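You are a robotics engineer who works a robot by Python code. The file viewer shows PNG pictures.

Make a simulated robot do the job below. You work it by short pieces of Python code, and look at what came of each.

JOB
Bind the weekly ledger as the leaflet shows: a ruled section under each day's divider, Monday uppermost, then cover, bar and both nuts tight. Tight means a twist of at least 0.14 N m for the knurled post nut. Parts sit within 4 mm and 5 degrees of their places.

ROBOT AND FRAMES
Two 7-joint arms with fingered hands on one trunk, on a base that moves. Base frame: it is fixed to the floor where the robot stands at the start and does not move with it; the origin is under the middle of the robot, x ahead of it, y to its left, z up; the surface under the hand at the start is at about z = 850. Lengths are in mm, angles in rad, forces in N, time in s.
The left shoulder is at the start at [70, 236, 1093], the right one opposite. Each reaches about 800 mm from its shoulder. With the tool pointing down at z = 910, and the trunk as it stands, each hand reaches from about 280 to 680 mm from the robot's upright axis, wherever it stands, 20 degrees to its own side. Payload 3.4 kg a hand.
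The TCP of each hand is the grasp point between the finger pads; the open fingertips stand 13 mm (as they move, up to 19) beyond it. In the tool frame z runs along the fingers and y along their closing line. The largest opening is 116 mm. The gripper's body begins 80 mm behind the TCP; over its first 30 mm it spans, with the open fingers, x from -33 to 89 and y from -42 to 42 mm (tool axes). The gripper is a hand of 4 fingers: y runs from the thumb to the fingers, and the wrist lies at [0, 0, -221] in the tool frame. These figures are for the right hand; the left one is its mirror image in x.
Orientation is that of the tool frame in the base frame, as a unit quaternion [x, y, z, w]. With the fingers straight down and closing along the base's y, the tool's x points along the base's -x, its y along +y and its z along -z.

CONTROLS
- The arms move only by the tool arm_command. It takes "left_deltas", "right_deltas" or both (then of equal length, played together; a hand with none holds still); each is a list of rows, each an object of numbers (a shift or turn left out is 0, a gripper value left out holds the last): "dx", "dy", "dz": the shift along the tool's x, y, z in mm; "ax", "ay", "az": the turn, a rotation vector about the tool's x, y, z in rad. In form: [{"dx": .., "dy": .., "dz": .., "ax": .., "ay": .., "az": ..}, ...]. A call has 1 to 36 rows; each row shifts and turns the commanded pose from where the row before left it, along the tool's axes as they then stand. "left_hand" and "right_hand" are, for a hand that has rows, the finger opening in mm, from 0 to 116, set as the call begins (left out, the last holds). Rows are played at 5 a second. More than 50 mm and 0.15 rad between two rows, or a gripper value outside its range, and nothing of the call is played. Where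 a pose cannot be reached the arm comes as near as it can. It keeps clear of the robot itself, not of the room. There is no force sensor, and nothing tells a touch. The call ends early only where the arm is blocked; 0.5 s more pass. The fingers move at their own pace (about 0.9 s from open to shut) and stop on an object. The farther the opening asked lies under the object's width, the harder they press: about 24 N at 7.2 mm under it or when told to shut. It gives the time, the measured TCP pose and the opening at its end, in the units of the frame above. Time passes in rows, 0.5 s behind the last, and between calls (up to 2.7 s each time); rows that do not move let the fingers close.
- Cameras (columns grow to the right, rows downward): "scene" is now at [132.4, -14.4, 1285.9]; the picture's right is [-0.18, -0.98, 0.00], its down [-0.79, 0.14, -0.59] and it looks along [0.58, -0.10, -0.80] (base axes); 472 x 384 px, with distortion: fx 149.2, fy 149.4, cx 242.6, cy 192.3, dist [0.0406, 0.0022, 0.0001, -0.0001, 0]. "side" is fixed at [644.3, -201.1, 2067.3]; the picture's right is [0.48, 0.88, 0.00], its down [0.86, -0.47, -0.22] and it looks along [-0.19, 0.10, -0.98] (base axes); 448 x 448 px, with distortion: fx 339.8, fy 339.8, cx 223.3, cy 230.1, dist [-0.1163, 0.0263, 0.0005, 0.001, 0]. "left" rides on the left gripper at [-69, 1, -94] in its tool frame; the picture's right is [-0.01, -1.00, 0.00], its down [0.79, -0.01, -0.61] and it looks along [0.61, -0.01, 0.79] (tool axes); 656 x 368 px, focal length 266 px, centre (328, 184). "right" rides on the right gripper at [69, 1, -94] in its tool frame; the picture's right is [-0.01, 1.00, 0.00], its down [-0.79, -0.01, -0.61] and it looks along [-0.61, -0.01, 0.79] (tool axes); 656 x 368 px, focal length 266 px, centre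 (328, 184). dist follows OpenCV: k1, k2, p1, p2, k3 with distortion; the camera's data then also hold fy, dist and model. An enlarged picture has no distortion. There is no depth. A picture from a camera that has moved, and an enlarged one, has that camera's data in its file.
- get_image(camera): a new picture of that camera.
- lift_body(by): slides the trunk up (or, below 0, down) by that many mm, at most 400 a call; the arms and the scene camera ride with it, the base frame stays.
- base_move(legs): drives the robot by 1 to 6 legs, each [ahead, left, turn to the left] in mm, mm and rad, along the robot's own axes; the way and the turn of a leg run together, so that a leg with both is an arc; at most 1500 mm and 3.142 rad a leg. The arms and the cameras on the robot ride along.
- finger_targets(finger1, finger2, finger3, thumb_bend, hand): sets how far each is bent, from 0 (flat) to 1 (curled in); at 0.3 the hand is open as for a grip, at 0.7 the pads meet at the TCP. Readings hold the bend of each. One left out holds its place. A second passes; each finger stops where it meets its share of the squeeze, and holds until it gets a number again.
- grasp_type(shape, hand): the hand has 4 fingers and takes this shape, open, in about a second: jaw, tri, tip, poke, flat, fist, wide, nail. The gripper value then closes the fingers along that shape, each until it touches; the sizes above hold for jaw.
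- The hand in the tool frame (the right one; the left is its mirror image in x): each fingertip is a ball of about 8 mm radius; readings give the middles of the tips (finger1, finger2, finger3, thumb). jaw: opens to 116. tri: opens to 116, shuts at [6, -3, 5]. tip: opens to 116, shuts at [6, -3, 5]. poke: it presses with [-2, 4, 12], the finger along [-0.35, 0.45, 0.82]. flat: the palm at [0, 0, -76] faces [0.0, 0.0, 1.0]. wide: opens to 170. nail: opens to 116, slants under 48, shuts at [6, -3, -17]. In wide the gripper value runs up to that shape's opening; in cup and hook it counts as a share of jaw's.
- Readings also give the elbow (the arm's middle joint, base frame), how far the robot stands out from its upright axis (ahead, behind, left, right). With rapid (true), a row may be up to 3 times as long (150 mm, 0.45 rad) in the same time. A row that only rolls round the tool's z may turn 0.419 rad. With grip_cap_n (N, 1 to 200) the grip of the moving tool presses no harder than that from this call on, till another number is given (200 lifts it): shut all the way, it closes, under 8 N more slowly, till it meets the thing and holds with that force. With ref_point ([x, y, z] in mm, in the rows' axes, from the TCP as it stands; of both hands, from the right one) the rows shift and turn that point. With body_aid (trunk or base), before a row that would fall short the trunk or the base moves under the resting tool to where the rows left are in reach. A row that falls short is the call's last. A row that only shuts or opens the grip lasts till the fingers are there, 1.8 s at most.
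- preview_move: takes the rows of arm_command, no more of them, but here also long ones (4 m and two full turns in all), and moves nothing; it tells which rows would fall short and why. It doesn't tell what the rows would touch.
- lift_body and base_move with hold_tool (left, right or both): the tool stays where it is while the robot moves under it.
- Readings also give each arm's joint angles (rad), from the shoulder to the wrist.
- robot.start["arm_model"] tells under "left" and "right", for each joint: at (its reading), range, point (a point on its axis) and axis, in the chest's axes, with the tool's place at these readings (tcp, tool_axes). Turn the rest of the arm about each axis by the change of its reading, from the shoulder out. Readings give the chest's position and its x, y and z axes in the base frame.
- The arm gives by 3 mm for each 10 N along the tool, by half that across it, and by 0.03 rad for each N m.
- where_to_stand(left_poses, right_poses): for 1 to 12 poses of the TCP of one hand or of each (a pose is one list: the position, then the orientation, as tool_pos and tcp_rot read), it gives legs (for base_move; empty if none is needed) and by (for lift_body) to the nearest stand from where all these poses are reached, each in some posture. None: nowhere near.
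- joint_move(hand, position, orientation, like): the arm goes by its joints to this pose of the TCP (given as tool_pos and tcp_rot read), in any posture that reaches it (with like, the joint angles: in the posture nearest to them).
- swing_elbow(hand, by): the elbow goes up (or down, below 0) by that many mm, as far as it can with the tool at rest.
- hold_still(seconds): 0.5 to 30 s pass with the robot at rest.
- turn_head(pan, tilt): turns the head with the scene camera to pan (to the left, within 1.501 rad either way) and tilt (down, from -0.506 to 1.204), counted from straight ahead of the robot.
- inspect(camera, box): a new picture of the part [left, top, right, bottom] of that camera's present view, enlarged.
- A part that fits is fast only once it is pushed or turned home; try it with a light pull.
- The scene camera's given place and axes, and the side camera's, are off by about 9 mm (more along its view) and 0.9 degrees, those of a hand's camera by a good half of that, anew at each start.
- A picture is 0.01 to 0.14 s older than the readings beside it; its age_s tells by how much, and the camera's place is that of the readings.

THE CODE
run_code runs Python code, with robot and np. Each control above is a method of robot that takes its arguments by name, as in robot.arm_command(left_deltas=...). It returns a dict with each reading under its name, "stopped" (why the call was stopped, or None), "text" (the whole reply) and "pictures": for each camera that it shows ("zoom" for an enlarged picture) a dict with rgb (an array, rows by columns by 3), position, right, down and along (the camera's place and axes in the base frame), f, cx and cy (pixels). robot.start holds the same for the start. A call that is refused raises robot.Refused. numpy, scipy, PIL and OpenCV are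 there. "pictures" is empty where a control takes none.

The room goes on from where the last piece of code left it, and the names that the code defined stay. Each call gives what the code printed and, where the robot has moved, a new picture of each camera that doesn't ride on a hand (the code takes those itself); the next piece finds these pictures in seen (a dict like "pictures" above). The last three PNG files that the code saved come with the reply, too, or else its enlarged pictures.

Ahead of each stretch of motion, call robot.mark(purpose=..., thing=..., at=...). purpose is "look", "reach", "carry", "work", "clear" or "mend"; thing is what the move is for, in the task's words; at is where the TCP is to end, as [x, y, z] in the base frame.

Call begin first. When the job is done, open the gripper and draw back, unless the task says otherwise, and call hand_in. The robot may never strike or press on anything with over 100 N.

Request:
begin()

```text
The code runs in /workdir/runs/start0.
time_s: 0.0
left_tool_pos: [415.8, 324.5, 1134.6]
left_tcp_rot: [0.0, 1.0, -0.001, -0.001]
left_opening: 115.8
left_shape: jaw
left_bend: [0.3, 0.3, 0.3, 0.3]
left_fingertips: [[-19.4, 65.6, 4.7], [19.2, 66.2, 5.2], [18.3, -65.7, 4.8], [-19.1, -65.4, 5.1]]
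left_joint angles: [-0.264, 2.274, 0.663, 1.614, -0.862, 1.794, -1.114]
left_elbow: [142.1, 432.8, 1269.0]
right_tool_pos: [391.2, -413.0, 1189.6]
right_tcp_rot: [0.0, 1.0, -0.001, 0.0]
right_opening: 115.8
right_shape: jaw
right_bend: [0.3, 0.3, 0.3, 0.3]
right_fingertips: [[19.3, 65.6, 5.4], [-18.9, 65.7, 4.9], [-19.0, -66.6, 5.9], [19.0, -65.9, 4.8]]
right_joint angles: [0.002, 2.559, 0.082, 1.368, -0.595, 1.785, 1.527]
right_elbow: [98.1, -385.6, 1322.8]
trunk travel left (down, up): [-600.0, 340.0]
robot x, y, heading: [1.5, 0.7, -0.001]
stands out: [511.0, 263.0, 509.0, 489.0]
chest position: [2.4, -0.6, 1093.6]
chest axes: [[1.0, 0.0, -0.0018], [0.0, 1.0, 0.0001], [0.0018, -0.0001, 1.0]]
head pan, tilt: [-0.176, 0.932]
at 0 s; pictures: scene, side
```

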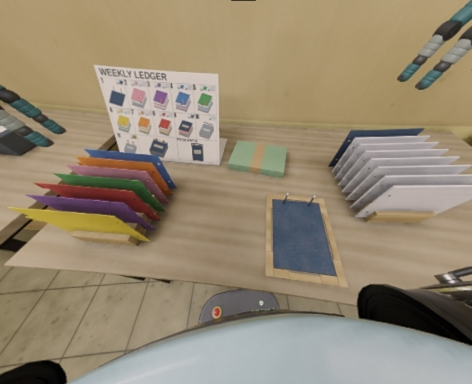

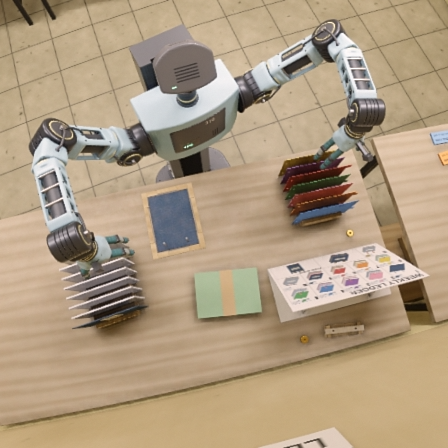

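```python
from PIL import Image
import os
print(os.getcwd())
def save(p,name,scale=1):
    im=Image.fromarray(np.asarray(p['rgb']).astype(np.uint8))
    if scale!=1: im=im.resize((int(im.width*scale),int(im.height*scale)),Image.LANCZOS)
    im.save(name)
print(robot.start.keys())
r=robot.inspect(camera='scene',box=[85,55,235,175])
print(r['text']); z=r['pictures']['zoom']; print({k:(v if k!='rgb' else v.shape) for k,v in z.items()})
save(z,'a.png')
r=robot.inspect(camera='side',box=[260,230,440,350]); save(r['pictures']['zoom'],'b.png')
print(robot.start['arm_model'])
```

```text
/workdir/runs/start0
dict_keys(['stopped', 'text', 'time_s', 'left_tool_pos', 'left_tcp_rot', 'left_opening', 'left_shape', 'left_bend', 'left_fingertips', 'left_joint angles', 'left_elbow', 'right_tool_pos', 'right_tcp_rot', 'right_opening', 'right_shape', 'right_bend', 'right_fingertips', 'right_joint angles', 'right_elbow', 'trunk travel left (down, up)', 'robot x, y, heading', 'stands out', 'chest position', 'chest axes', 'head pan, tilt', 'pictures', 'arm_model'])
3.29 times; it has an f, cx and cy of its own
{'position': array([ 132.4,  -14.4, 1285.9]), 'right': array([-1.761e-01, -9.844e-01,  3.000e-04]), 'down': array([-0.7918,  0.1415, -0.5942]), 'along': array([ 0.5849, -0.1048, -0.8043]), 'f': 490.7, 'cx': 496.1, 'cy': 436.7, 'age_s': 0.035, 'rgb': (383, 472, 3)}
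{'left': {'at': [-0.2632, 2.27329, 0.6634, 1.61426, -0.86237, 1.79367, -1.11282], 'range': [[-1.15192, 2.96706], [-0.40143, 2.56563], [-2.56563, 2.56563], [0.03491, 2.51327], [-2.86234, 2.86234], [-2.00713, 2.00713], [-3.00197, 3.00197]], 'point': [[68.0, 169.3, 0.2], [68.0, 236.2, 0.2], [81.7, 298.8, 51.4], [138.9, 433.5, 178.1], [229.8, 413.0, 218.0], [410.2, 324.2, 264.0], [410.3, 324.1, 209.0]], 'axis': [[0.0, -1.0, 0.0001], [0.9661, 0.0, -0.2583], [-0.1669, -0.7632, -0.6242], [0.4396, 0.5091, -0.74], [-0.8745, 0.4307, -0.2232], [0.4417, 0.8972, 0.0004], [-0.0021, 0.0006, 1.0]], 'slides': [False, False, False, False, False, False, False], 'tcp': [410.7, 324.0, 42.6], 'tool_axes': [[-1.0, -0.0004, -0.0021], [-0.0004, 1.0, -0.0006], [0.0021, -0.0006, -1.0]]}, 'right': {'at': [0.00192, 2.55935, 0.08255, 1.36886, -0.59551, 1.7853, 1.52699], 'range': [[-1.15192, 2.96706], [-0.40143, 2.56563], [-2.56563, 2.56563], [0.03491, 2.51327], [-2.86234, 2.86234], [-2.00713, 2.00713], [-3.00197, 3.00197]], 'point': [[68.0, -169.1, 0.2], [68.0, -236.0, 0.2], [67.7, -281.1, 68.8], [95.7, -384.4, 230.1], [184.6, -404.4, 274.2], [386.0, -413.3, 318.6], [386.1, -413.3, 263.7]], 'axis': [[0.0, -1.0, 0.0001], [-1.0, 0.0, -0.0037], [-0.0031, -0.5499, 0.8352], [-0.0845, 0.8324, 0.5477], [0.9756, -0.0428, 0.2155], [0.0438, 0.999, 0.0], [0.0027, -0.0001, -1.0]], 'slides': [False, False, False, False, False, False, False], 'tcp': [386.6, -413.3, 97.2], 'tool_axes': [[-1.0, 0.0001, -0.0027], [0.0001, 1.0, -0.0001], [0.0027, -0.0001, -1.0]]}}
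at 0 s; pictures: a.png, b.png
```

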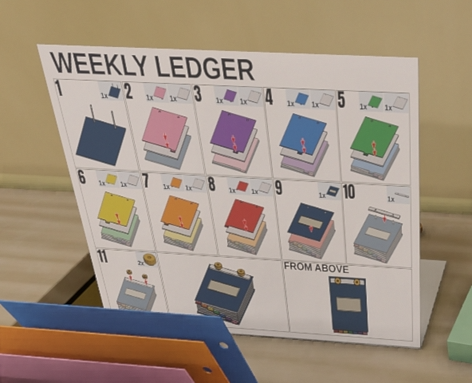

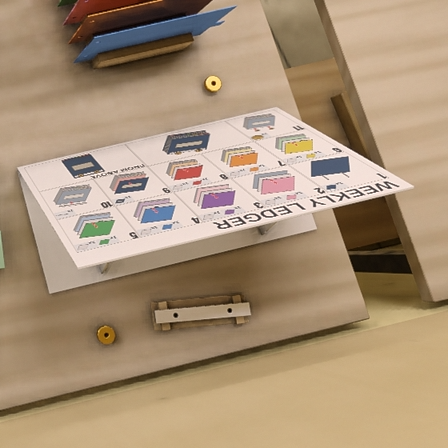

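```python
def zoom(cam,box,name=None,scale=1):
    r=robot.inspect(camera=cam,box=[float(b) for b in box]); z=r['pictures']['zoom']
    if name: save(z,name,scale)
    return z
z1=zoom('scene',[95,75,165,125],'a.png',2)
z2=zoom('scene',[155,75,225,125],'b.png',2)
z3=zoom('scene',[105,110,175,165],'c.png',2)
```

```text
at 0 s; pictures: a.png, b.png, c.png
```

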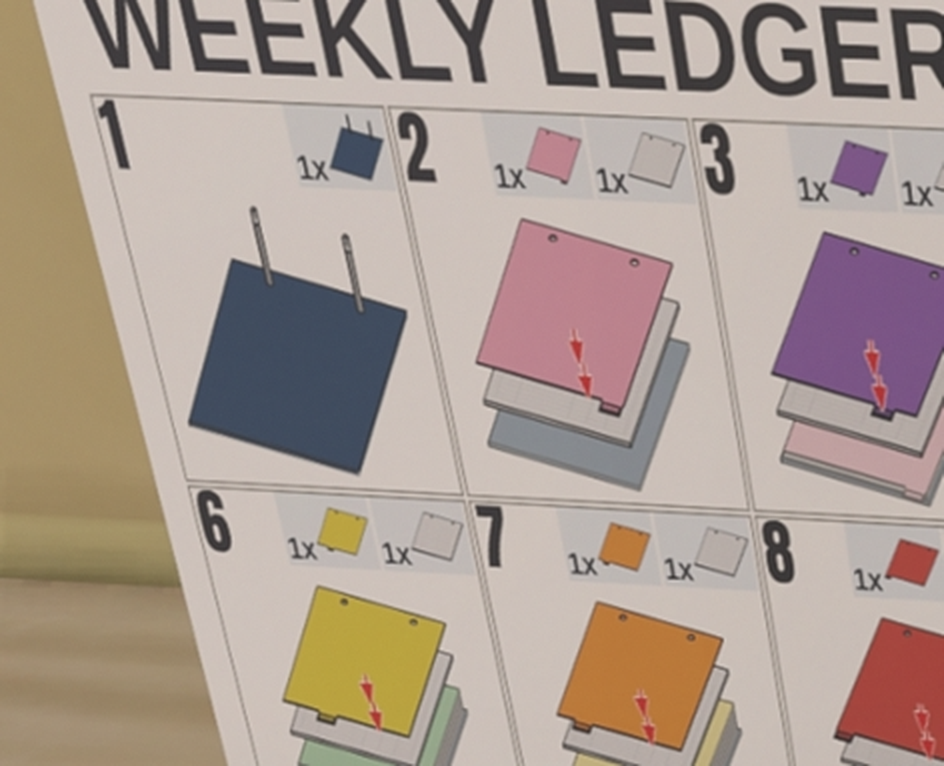

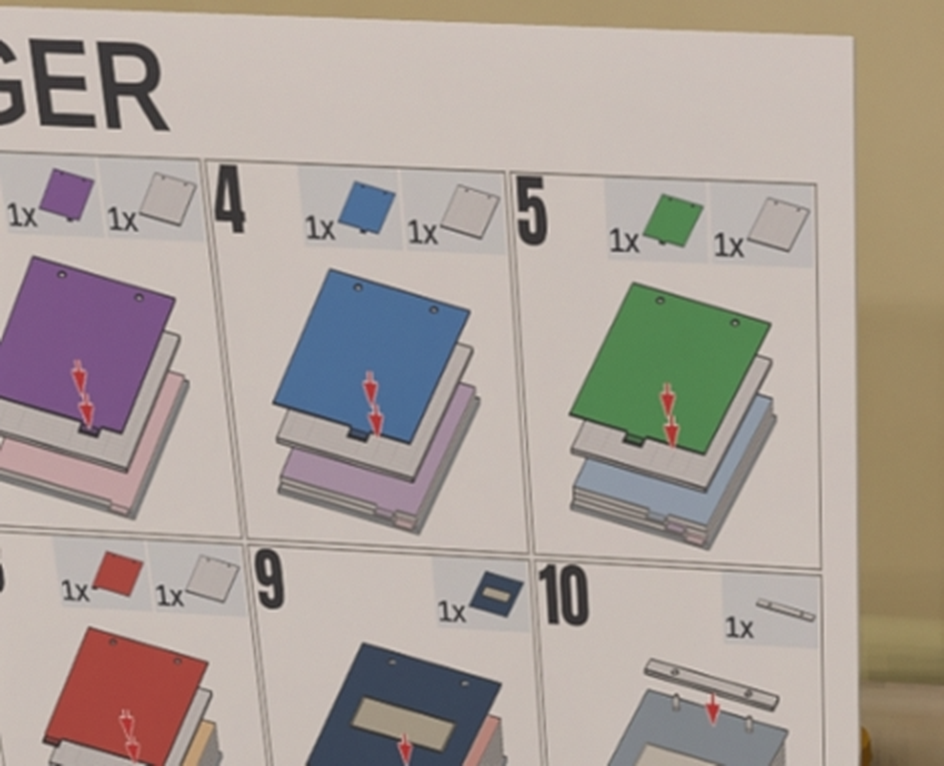

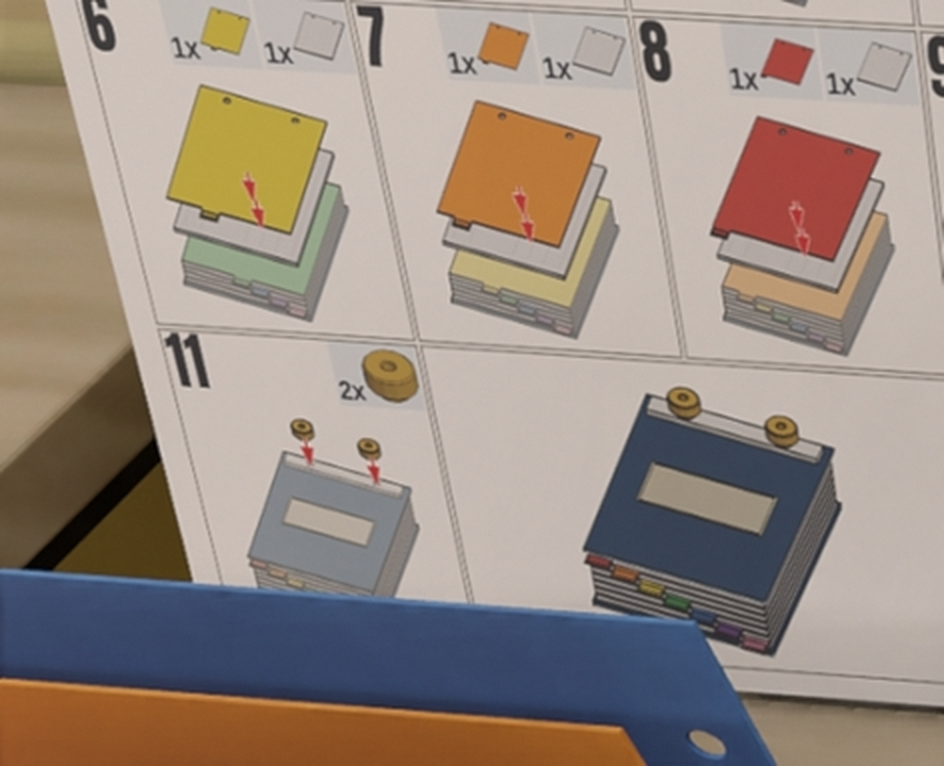

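```python
z1=zoom('scene',[155,110,225,165],'a.png',2)
z2=zoom('scene',[0,130,190,260],'b.png',2)
z3=zoom('scene',[320,115,472,235],'c.png',2)
```

```text
at 0 s; pictures: a.png, b.png, c.png
```

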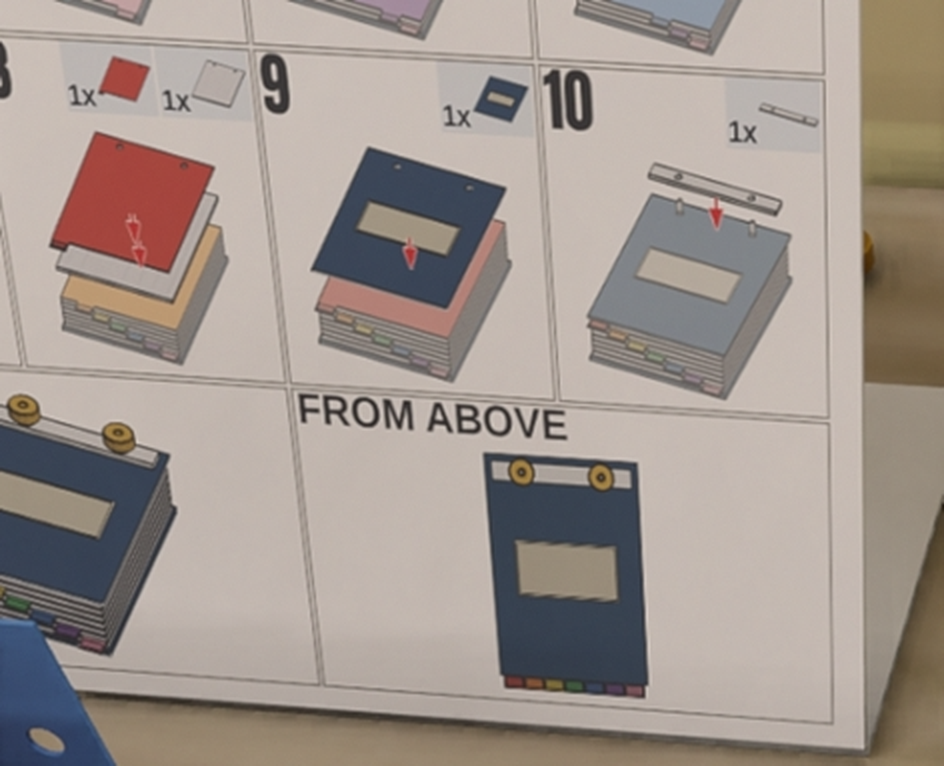

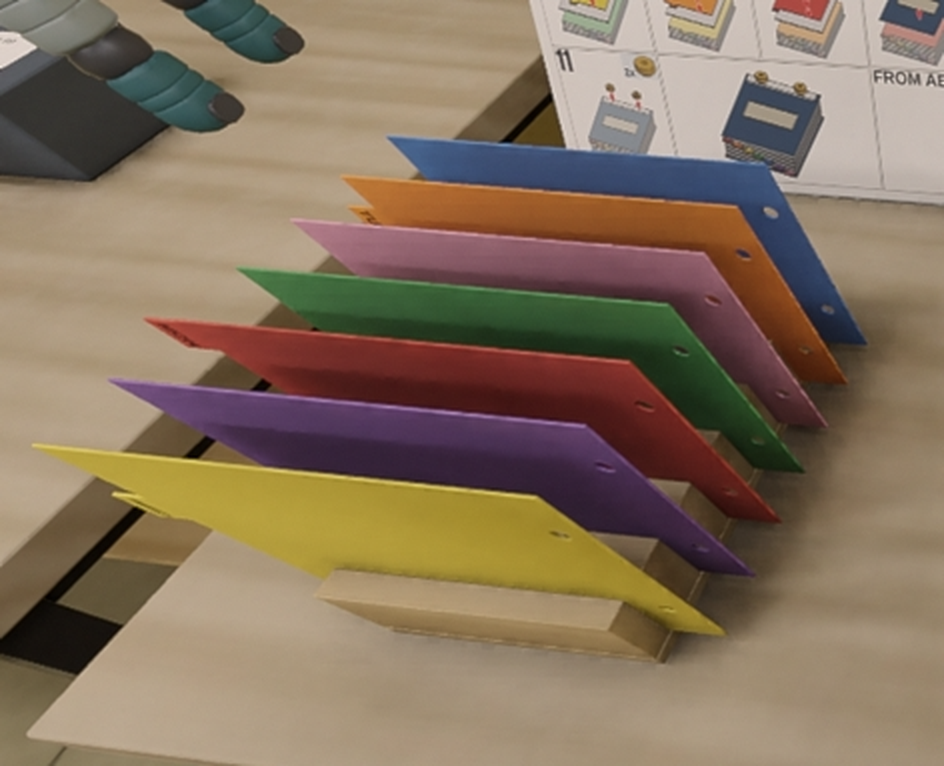

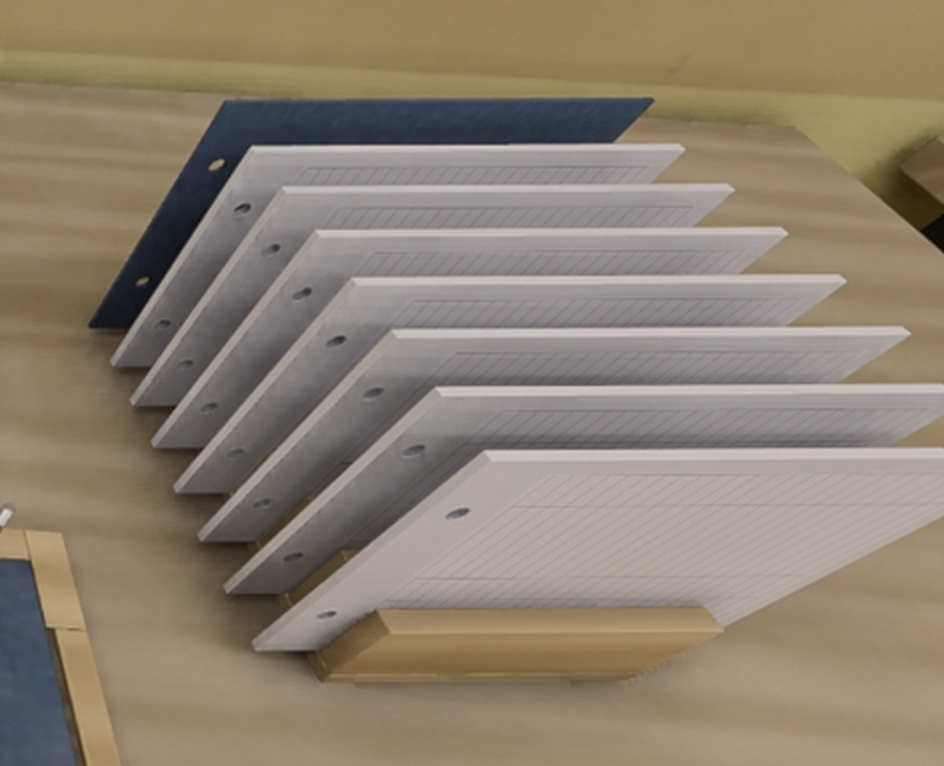

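```python
z1=zoom('side',[50,235,170,345],'a.png',2)
z2=zoom('side',[265,135,375,245],'b.png',2)
z3=zoom('side',[130,170,220,270],'c.png',2)
```

```text
at 0 s; pictures: a.png, b.png, c.png
```

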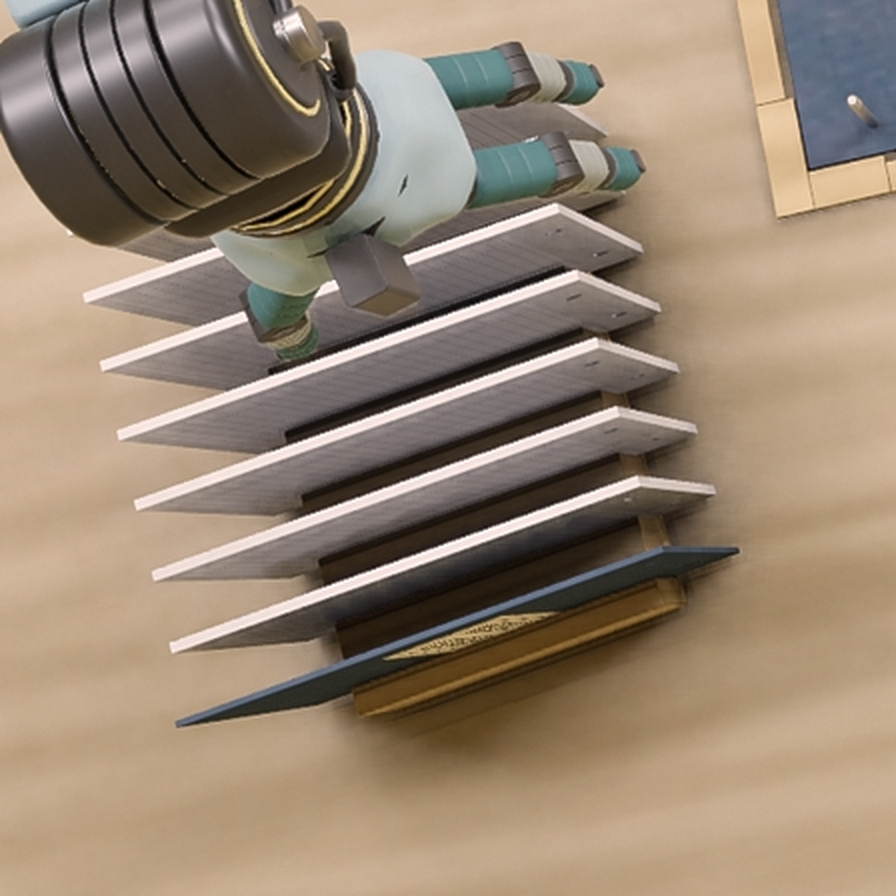

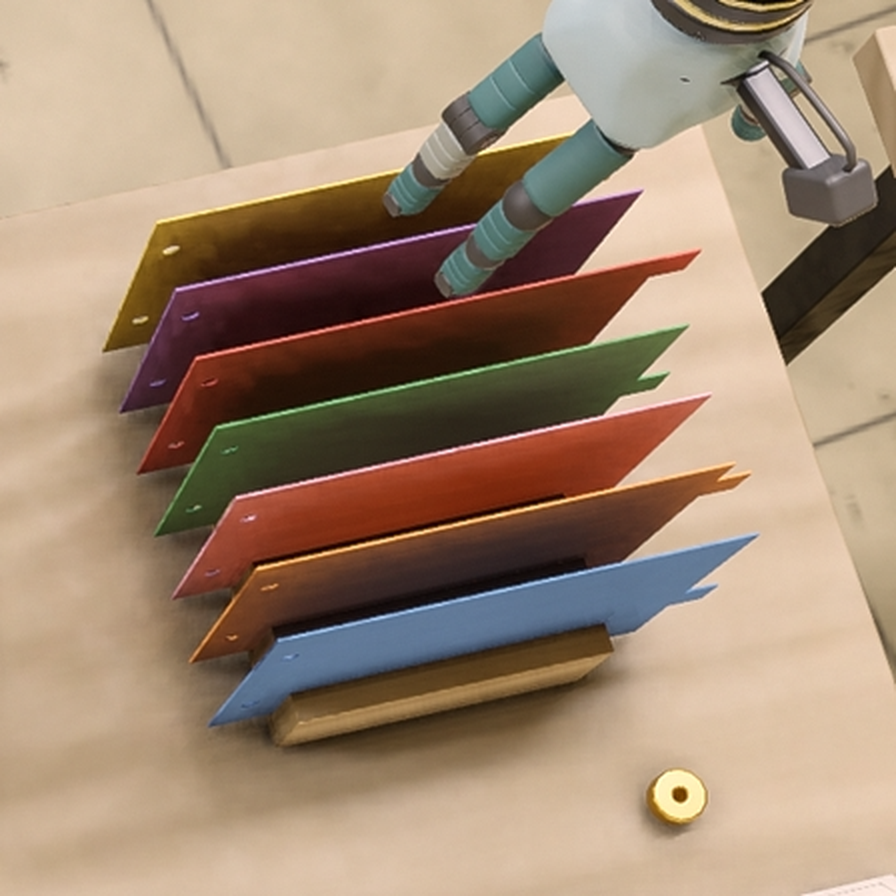

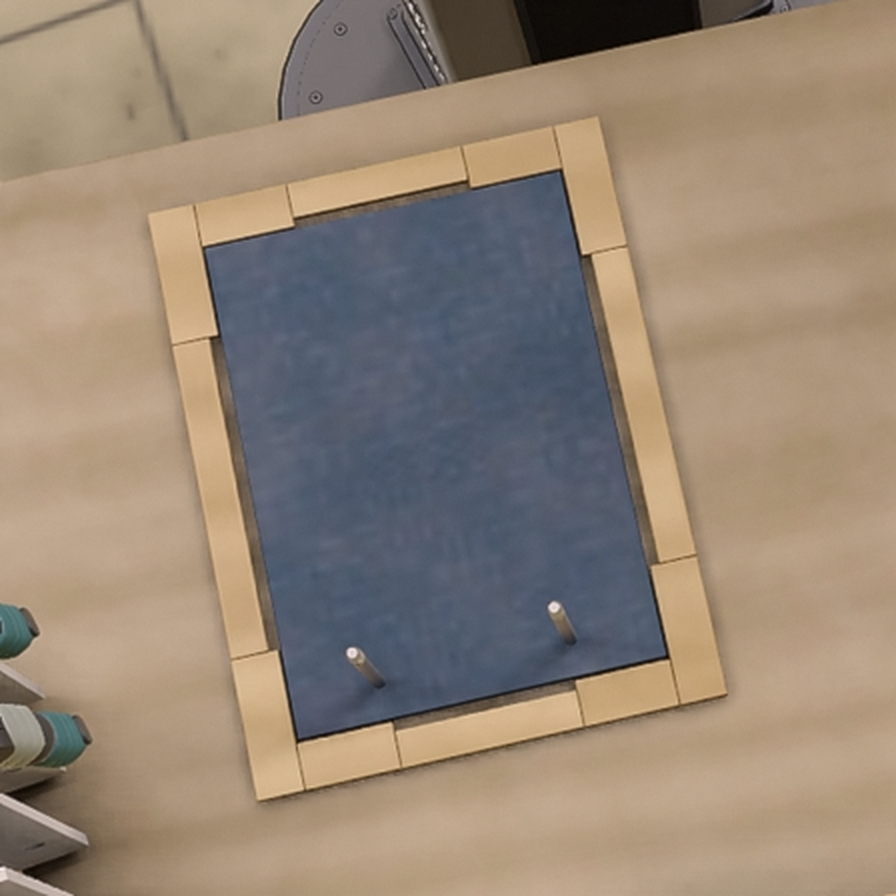

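```python
z1=zoom('scene',[250,180,360,295],'a.png',2)
z2=zoom('side',[295,300,375,360],'b.png',2)
r=robot.get_image(camera='left'); save(r['pictures']['left'],'l.png')
r=robot.get_image(camera='right'); save(r['pictures']['right'],'r.png')
a=np.vstack([np.array(Image.open('l.png')),np.array(Image.open('r.png'))]); Image.fromarray(a).resize((656*3//2,368*3)).save('c.png')
print({k:(v if k!='rgb' else v.shape) for k,v in r['pictures']['right'].items()})
print(r['text'])
print({k:(v if k!='rgb' else v.shape) for k,v in robot.start['pictures']['side'].items()})
```

```text
{'position': array([ 322.4, -413.8, 1283.4]), 'right': array([1.15e-02, 1.00e+00, 1.00e-04]), 'down': array([ 0.7953, -0.0092,  0.6062]), 'along': array([ 0.6061, -0.0069, -0.7954]), 'f': 265.5, 'cx': 328.0, 'cy': 184.0, 'age_s': 0.02, 'rgb': (368, 656, 3)}
taken
{'position': array([ 644.3, -201.1, 2067.3]), 'right': array([0.4805, 0.877 , 0.    ]), 'down': array([ 0.8559, -0.4689, -0.2181]), 'along': array([-0.1913,  0.1048, -0.9759]), 'f': 339.8, 'cx': 223.3, 'cy': 230.1, 'fy': 339.8, 'dist': array([-0.1163,  0.0263,  0.0005,  0.001 ,  0.    ]), 'model': 'radial', 'age_s': 0.04, 'rgb': (448, 448, 3)}
at 0 s; pictures: l.png, r.png, c.png
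```

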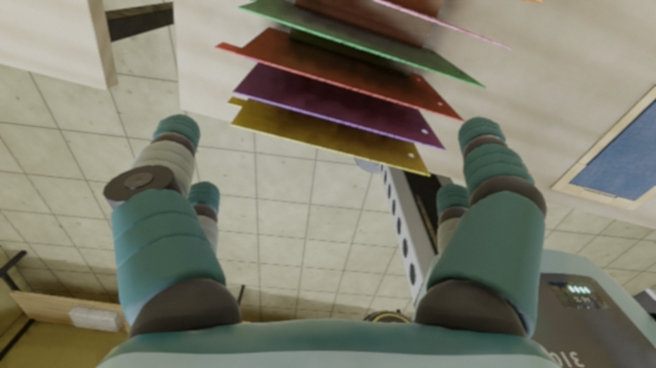

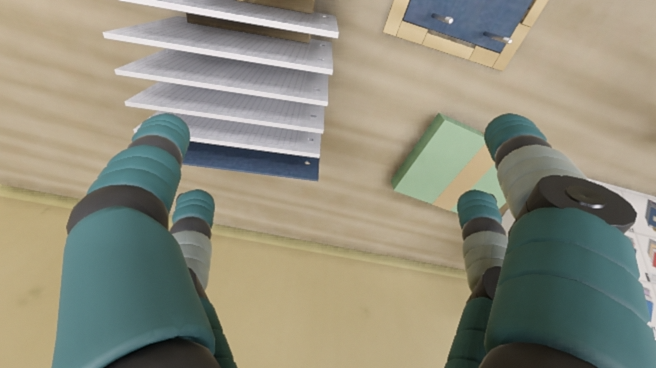

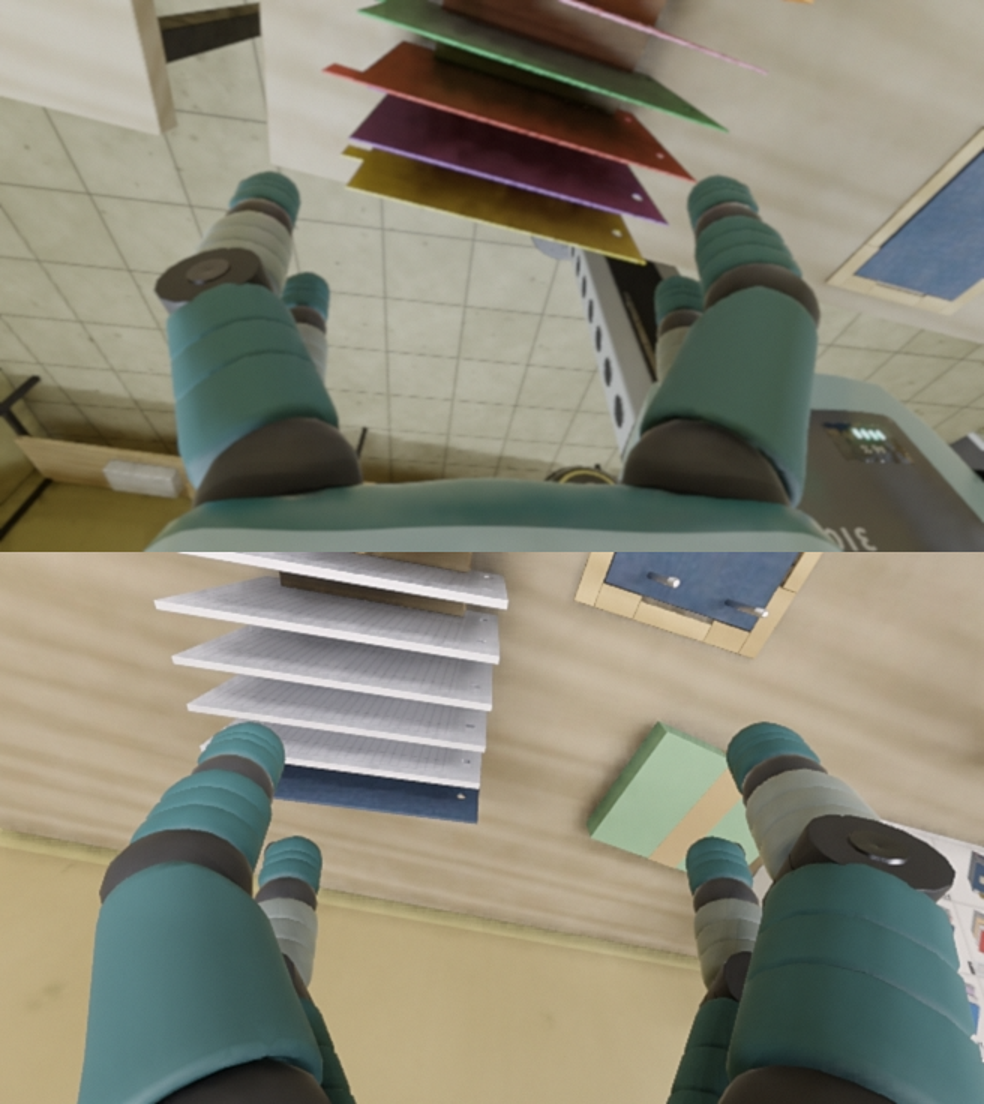

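```python
import cv2
from scipy.spatial.transform import Rotation as Rot
from PIL import ImageDraw
np.set_printoptions(precision=2,suppress=True,linewidth=160)
def ray(p,u,v):
    if 'dist' in p and p['dist'] is not None:
        K=np.array([[p['f'],0,p['cx']],[0,p.get('fy',p['f']),p['cy']],[0,0,1.]])
        n=cv2.undistortPoints(np.array([[[u,v]]],float),K,np.array(p['dist'],float))[0,0]
    else: n=((u-p['cx'])/p['f'],(v-p['cy'])/p['f'])
    d=np.array(p['right'])*n[0]+np.array(p['down'])*n[1]+np.array(p['along'])
    return np.array(p['position'],float),d/np.linalg.norm(d)
def onz(p,u,v,z):
    o,d=ray(p,u,v); return o+d*(z-o[2])/d[2]
def proj(p,X):
    X=np.atleast_2d(X)-np.array(p['position'])
    x=X@np.array(p['right']);y=X@np.array(p['down']);z=X@np.array(p['along'])
    x=x/z;y=y/z
    if 'dist' in p and p['dist'] is not None:
        k1,k2,p1,p2,k3=p['dist']; r2=x*x+y*y; s=1+k1*r2+k2*r2*r2+k3*r2**3
        x,y=x*s+2*p1*x*y+p2*(r2+2*x*x),y*s+p1*(r2+2*y*y)+2*p2*x*y
    return np.stack([p['f']*x+p['cx'],p.get('fy',p['f'])*y+p['cy']],1)
def tri(*obs):
    A=np.zeros((3,3));b=np.zeros(3);rs=[]
    for p,u,v in obs:
        o,d=ray(p,u,v);M=np.eye(3)-np.outer(d,d);A+=M;b+=M@o;rs.append((o,M))
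    X=np.linalg.solve(A,b)
    return X,[round(float(np.linalg.norm(M@(X-o))),1) for o,M in rs]
Zs={}
Zs['sc_base']=zoom('scene',[250,180,360,295],'a.png',2)
Zs['si_bar']=zoom('side',[295,295,370,370],'b.png',2)
Zs['sc_post']=zoom('scene',[262,180,340,243],'c.png',2)
Zs['si_base']=zoom('side',[130,170,220,270])
for k,z in Zs.items(): print(k,z['rgb'].shape,z['f'],z['cx'],z['cy'])
```

```text
sc_base (383, 472, 3) 505.8 29.4 41.4
si_bar (448, 448, 3) 1896.0 -403.4 -364.9
sc_post (383, 472, 3) 911.5 -115.5 74.8
si_base (448, 448, 3) 1503.0 440.4 269.5
at 0 s; pictures: a.png, b.png, c.png
```

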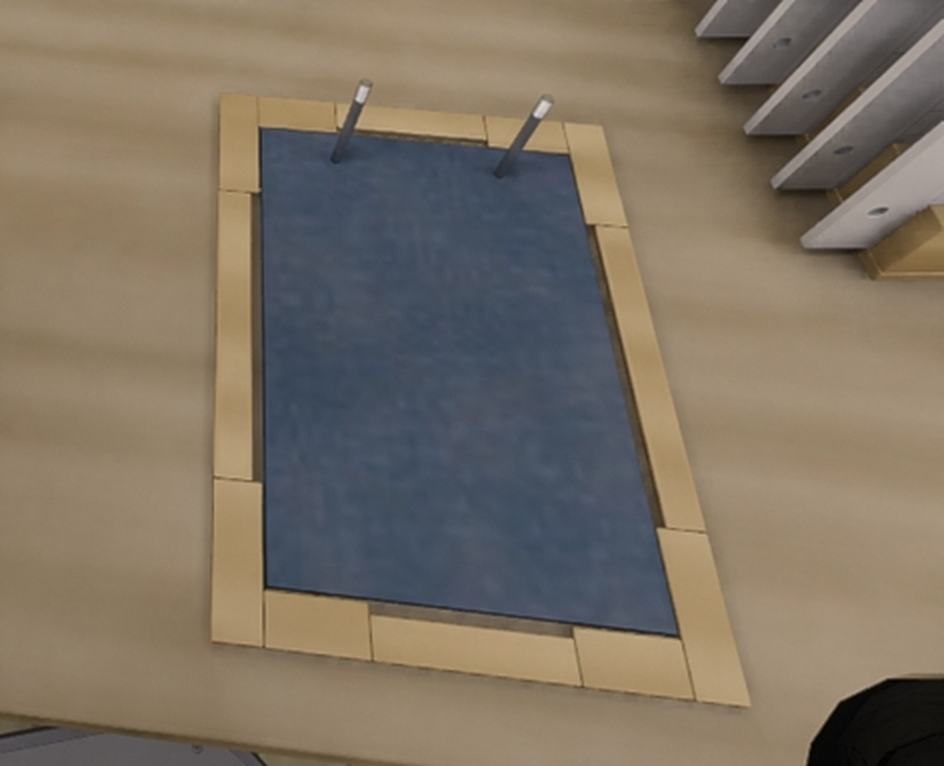

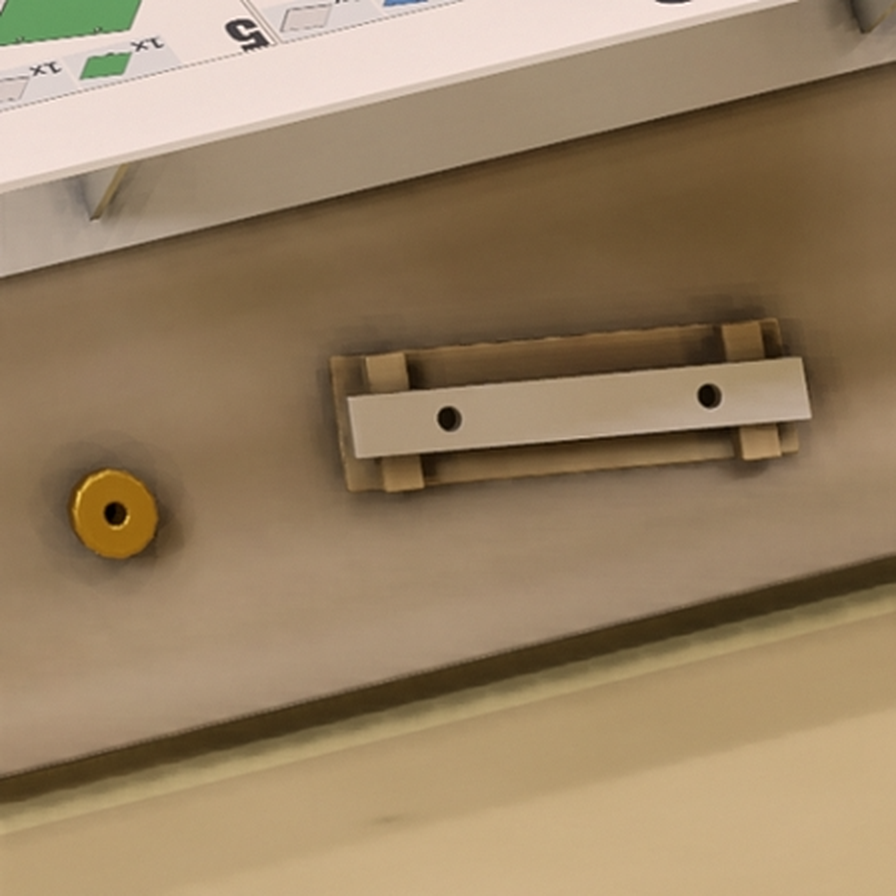

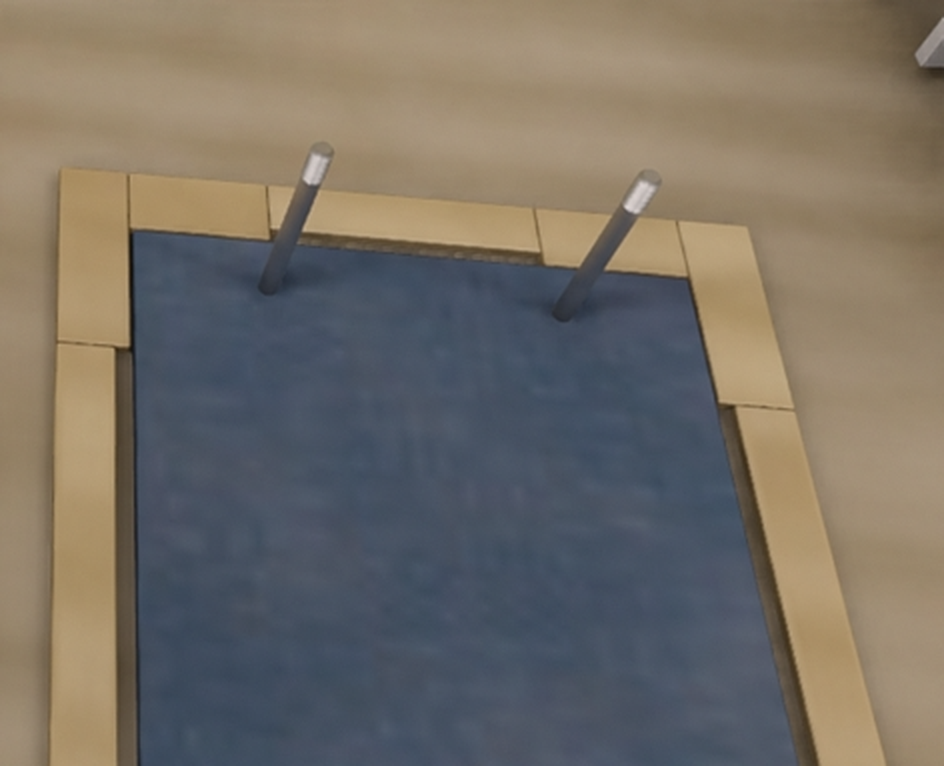

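```python
def h(U,V,s=2): return ((U+.5)/s-.5,(V+.5)/s-.5)
Zs['sc_div']=zoom('scene',[0,130,190,260]);Zs['sc_sec']=zoom('scene',[320,115,472,235])
Zs['si_sec']=zoom('side',[50,235,170,345]);Zs['si_div']=zoom('side',[265,135,375,245])
def T2(n,a,pa,b,pb):
    X,e=tri((Zs[a],*h(*pa)),(Zs[b],*h(*pb))); print(n,X,e); return X
T2('FL','sc_base',(261,128),'si_base',(667,657))
T2('FR','sc_base',(569,154),'si_base',(298,738))
T2('NR','sc_base',(679,635),'si_base',(205,247))
T2('NL','sc_base',(267,586),'si_base',(561,172))
T2('tipL','sc_base',(365,84),'si_base',(554,607))
T2('tipR','sc_base',(547,100),'si_base',(352,653))
T2('botL','sc_base',(336,159),'si_base',(571,640))
T2('botR','sc_base',(499,174),'si_base',(380,684))
for n,a,b in [('yel',(536,496),(157,222)),('pur',(585,425),(176,288)),('red',(630,360),(195,357)),('grn',(669,303),(215,426)),('pnk',(705,253),(235,496)),('org',(738,206),(255,567)),('blu',(768,165),(274,638))]:
    T2(n+' top hole-corner','sc_div',a,'si_div',b)
for n,a,b in [('yel',(725,634),(103,351)),('pur',(755,575),(119,412)),('red',(781,521),(137,473)),('grn',(805,471),(155,536)),('pnk',(828,426),(173,598)),('org',(848,383),(190,661)),('blu',(867,344),(209,725))]:
    T2(n+' bot hole-corner','sc_div',a,'si_div',b)
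for n,a,b in [('pur',(109,379),(643,190)),('red',(145,319),(701,250)),('grn',(237,268),(689,325)),('pnk',(291,220),(711,394)),('org',(342,176),(733,464)),('blu',(388,137),(759,534))]:
    T2(n+' top tab-corner','sc_div',a,'si_div',b)
for n,a,b in [('cov',(224,101),(665,548)),('s7',(252,148),(638,481)),('s6',(284,189),(618,411)),('s5',(316,233),(597,342)),('s4',(353,281),(577,274)),('s3',(394,333),(556,207))]:
    T2(n+' top hole-corner','sc_sec',a,'si_sec',b)
for n,a,b in [('cov',(654,99),(177,724)),('s7',(683,147),(171,648)),('s6',(732,187),(154,576)),('s5',(785,230),(136,505)),('s4',(843,278),(119,435)),('s3',(908,330),(102,366))]:
    T2(n+' top far-corner','sc_sec',a,'si_sec',b)
for n,a,b in [('cov',(89,326),(739,550)),('s7',(111,364),(715,490)),('s6',(131,404),(696,428)),('s5',(152,445),(678,368)),('s4',(175,490),(660,307)),('s3',(198,539),(642,247))]:
    T2(n+' bot hole-corner','sc_sec',a,'si_sec',b)
```

```text
FL [ 405.81 -171.19  844.72] [0.2, 0.2]
FR [ 362.32 -320.81  845.9 ] [1.1, 1.1]
NR [ 151.27 -262.27  840.41] [1.5, 1.5]
NL [ 195.24 -111.47  838.17] [0.8, 0.8]
tipL [ 379.88 -202.23  910.77] [0.4, 0.4]
tipR [ 357.55 -280.61  909.86] [0.4, 0.4]
botL [ 380.37 -202.98  845.26] [0.1, 0.1]
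botR [ 358.14 -281.27  844.31] [1.0, 1.0]
yel top hole-corner [ 322.66  213.14 1007.52] [2.3, 2.3]
pur top hole-corner [ 352.75  204.4  1007.4 ] [2.0, 2.0]
red top hole-corner [ 383.6   195.13 1007.39] [1.8, 1.8]
grn top hole-corner [ 414.17  186.49 1007.04] [1.6, 1.6]
pnk top hole-corner [ 444.63  177.9  1005.93] [1.3, 1.3]
org top hole-corner [ 475.31  168.76 1005.76] [1.0, 1.0]
blu top hole-corner [ 505.3   159.66 1005.03] [0.8, 0.8]
yel bot hole-corner [322.44 214.87 858.15] [3.4, 3.4]
pur bot hole-corner [353.15 205.42 857.73] [3.0, 3.0]
red bot hole-corner [383.99 196.84 857.32] [2.5, 2.5]
grn bot hole-corner [415.24 188.14 856.64] [2.3, 2.3]
pnk bot hole-corner [445.79 179.4  855.73] [1.7, 1.7]
org bot hole-corner [476.32 170.23 856.36] [1.6, 1.6]
blu bot hole-corner [507.23 161.8  855.47] [1.2, 1.2]
pur top tab-corner [ 410.78  403.12 1007.61] [1.3, 1.3]
red top tab-corner [ 445.84  410.34 1005.95] [1.0, 1.0]
grn top tab-corner [ 472.16  386.67 1006.13] [0.9, 0.9]
pnk top tab-corner [ 502.64  377.81 1005.93] [1.0, 1.0]
org top tab-corner [ 533.27  368.51 1005.74] [0.7, 0.7]
blu top tab-corner [ 564.43  360.85 1004.65] [0.1, 0.1]
cov top hole-corner [ 518.44 -434.67 1006.78] [1.9, 1.9]
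s7 top hole-corner [ 486.42 -433.5  1000.98] [1.3, 1.3]
s6 top hole-corner [ 454.35 -428.48 1000.83] [1.7, 1.7]
s5 top hole-corner [ 422.61 -423.38 1000.64] [1.3, 1.3]
s4 top hole-corner [ 390.74 -418.38 1000.61] [1.4, 1.4]
s3 top hole-corner [ 358.87 -413.71 1000.79] [1.3, 1.3]
cov top far-corner [ 482.88 -650.74 1006.1 ] [3.4, 3.4]
s7 top far-corner [ 451.44 -643.04 1000.09] [3.4, 3.4]
s6 top far-corner [ 419.6  -637.59 1000.3 ] [3.5, 3.5]
s5 top far-corner [ 387.84 -632.35 1000.68] [3.4, 3.4]
s4 top far-corner [ 355.97 -627.17 1000.61] [3.5, 3.5]
s3 top far-corner [ 324.1  -622.01 1000.9 ] [3.7, 3.7]
cov bot hole-corner [ 518.54 -437.26  850.04] [2.1, 2.1]
s7 bot hole-corner [ 486.21 -435.08  848.77] [2.0, 2.0]
s6 bot hole-corner [ 453.87 -430.13  848.4 ] [2.0, 2.0]
s5 bot hole-corner [ 422.37 -425.03  848.64] [2.0, 2.0]
s4 bot hole-corner [ 390.07 -419.67  848.98] [2.0, 2.0]
s3 bot hole-corner [ 357.91 -414.39  848.33] [1.7, 1.7]
at 0 s; pictures: 022_zoom.png, 023_zoom.png, 024_zoom.png
```

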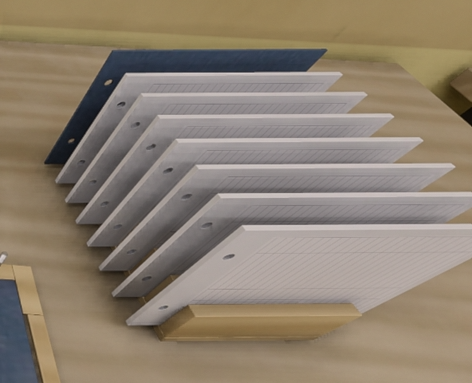

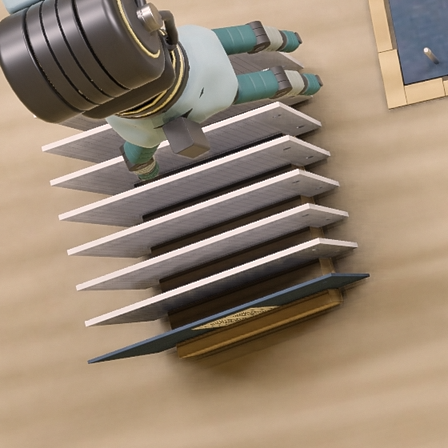

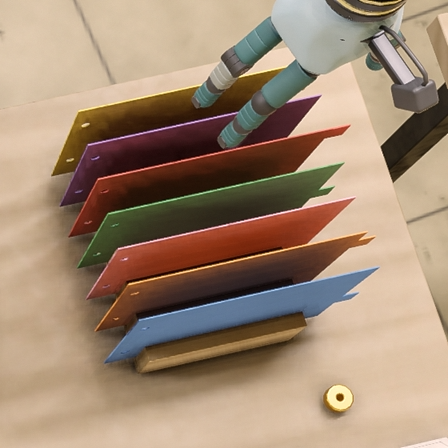

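```python
Zs['r_base']=zoom('right',[375,0,560,104],'a.png',2)
Zs['r_sec']=zoom('right',[80,0,420,191],'b.png',2)
Zs['l_div']=zoom('left',[205,0,545,191],'c.png',2)
for k in ['r_base','r_sec','l_div']: z=Zs[k]; print(k,z['rgb'].shape,z['f'],z['cx'],z['cy'],z['position'])
```

```text
r_base (368, 656, 3) 939.6 -165.6 651.1 [ 322.4 -413.8 1283.4]
r_sec (368, 656, 3) 511.6 478.3 354.5 [ 322.4 -413.8 1283.4]
l_div (368, 656, 3) 511.6 237.4 354.5 [ 482.4  322.7 1227.8]
at 0 s; pictures: a.png, b.png, c.png
```

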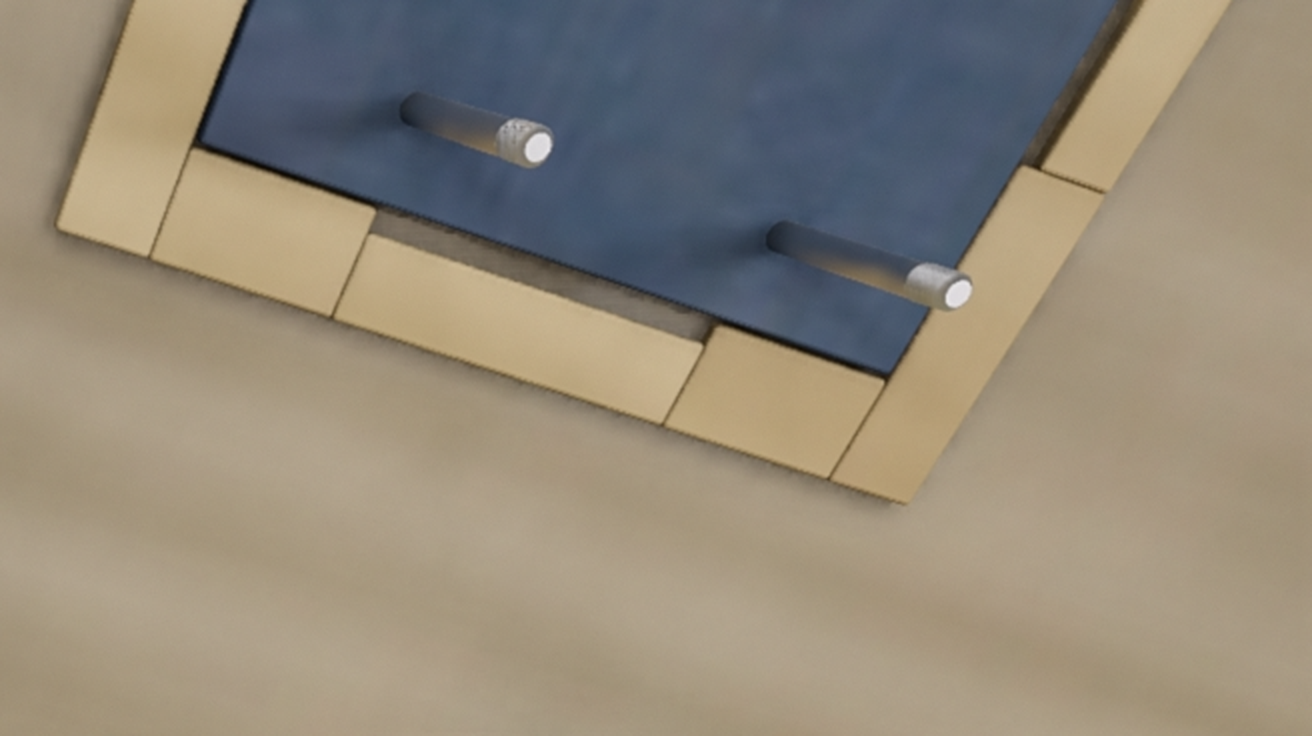

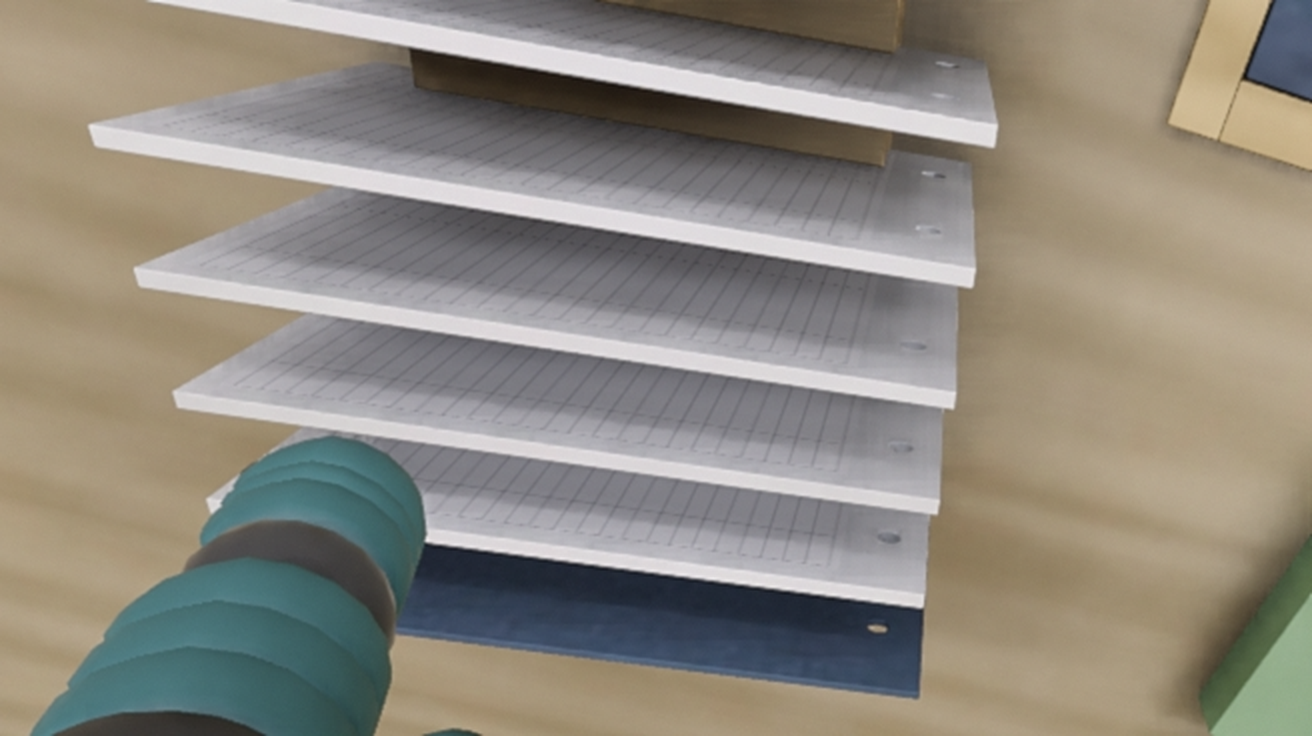

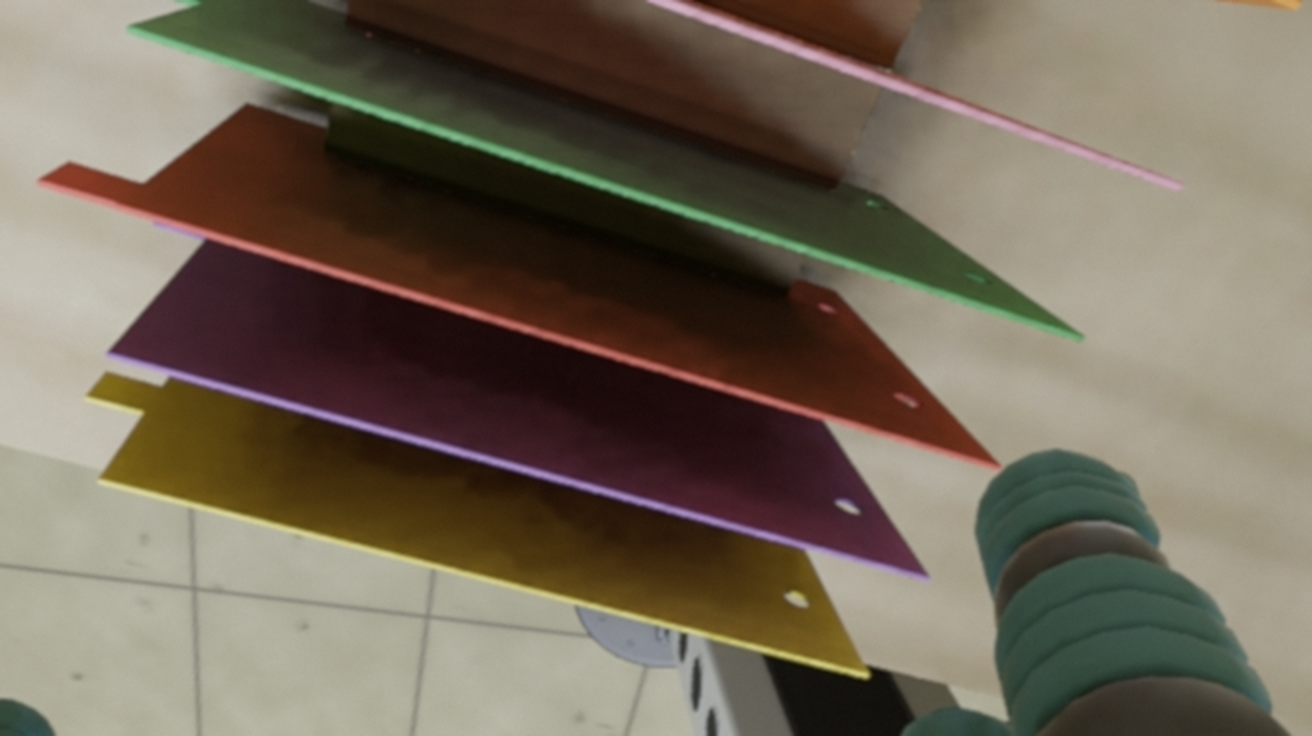

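```python
S=robot.start
def pose(r,hand):
    return np.array(r[hand+'_tool_pos'],float),Rot.from_quat(r[hand+'_tcp_rot']).as_matrix()
def tips(r,hand):
    p,R=pose(r,hand); return np.array(r[hand+'_fingertips'])@R.T+p
def show(z,name,pts=None,s=2,rad=None,lines=None):
    im=Image.fromarray(z['rgb'].astype(np.uint8)); im=im.resize((int(im.width*s),int(im.height*s)),Image.LANCZOS); d=ImageDraw.Draw(im)
    if pts is not None:
        for i,X in enumerate(np.atleast_2d(pts)):
            u,v=(proj(z,X)[0]+.5)*s-.5
            r=3 if rad is None else rad*z['f']*s/((X-z['position'])@z['along'])
            d.ellipse([u-r,v-r,u+r,v+r],outline=(255,0,0))
    if lines is not None:
        for L in lines:
            q=(proj(z,np.array(L))+.5)*s-.5; d.line([tuple(a) for a in q],fill=(0,255,0))
    im.save(name)
Zs['sc_lt']=zoom('scene',[0,85,80,160]); show(Zs['sc_lt'],'a.png',tips(S,'left'),rad=8)
Zs['sc_rt']=zoom('scene',[385,25,470,100]); show(Zs['sc_rt'],'b.png',tips(S,'right'),rad=8)
show(Zs['si_div'],'c1.png',tips(S,'left'),rad=8,s=1.5);show(Zs['si_sec'],'c2.png',tips(S,'right'),rad=8,s=1.5)
def hcat(names,out):
    ims=[Image.open(n) for n in names]; W=sum(i.width for i in ims);H=max(i.height for i in ims)
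    o=Image.new('RGB',(W,H));x=0
    for i in ims:o.paste(i,(x,0));x+=i.width
    o.save(out)
hcat(['c1.png','c2.png'],'c.png')
os.utime('a.png');os.utime('b.png');os.remove('c1.png');os.remove('c2.png')
```

```text
at 0 s; pictures: a.png, b.png, c.png
```

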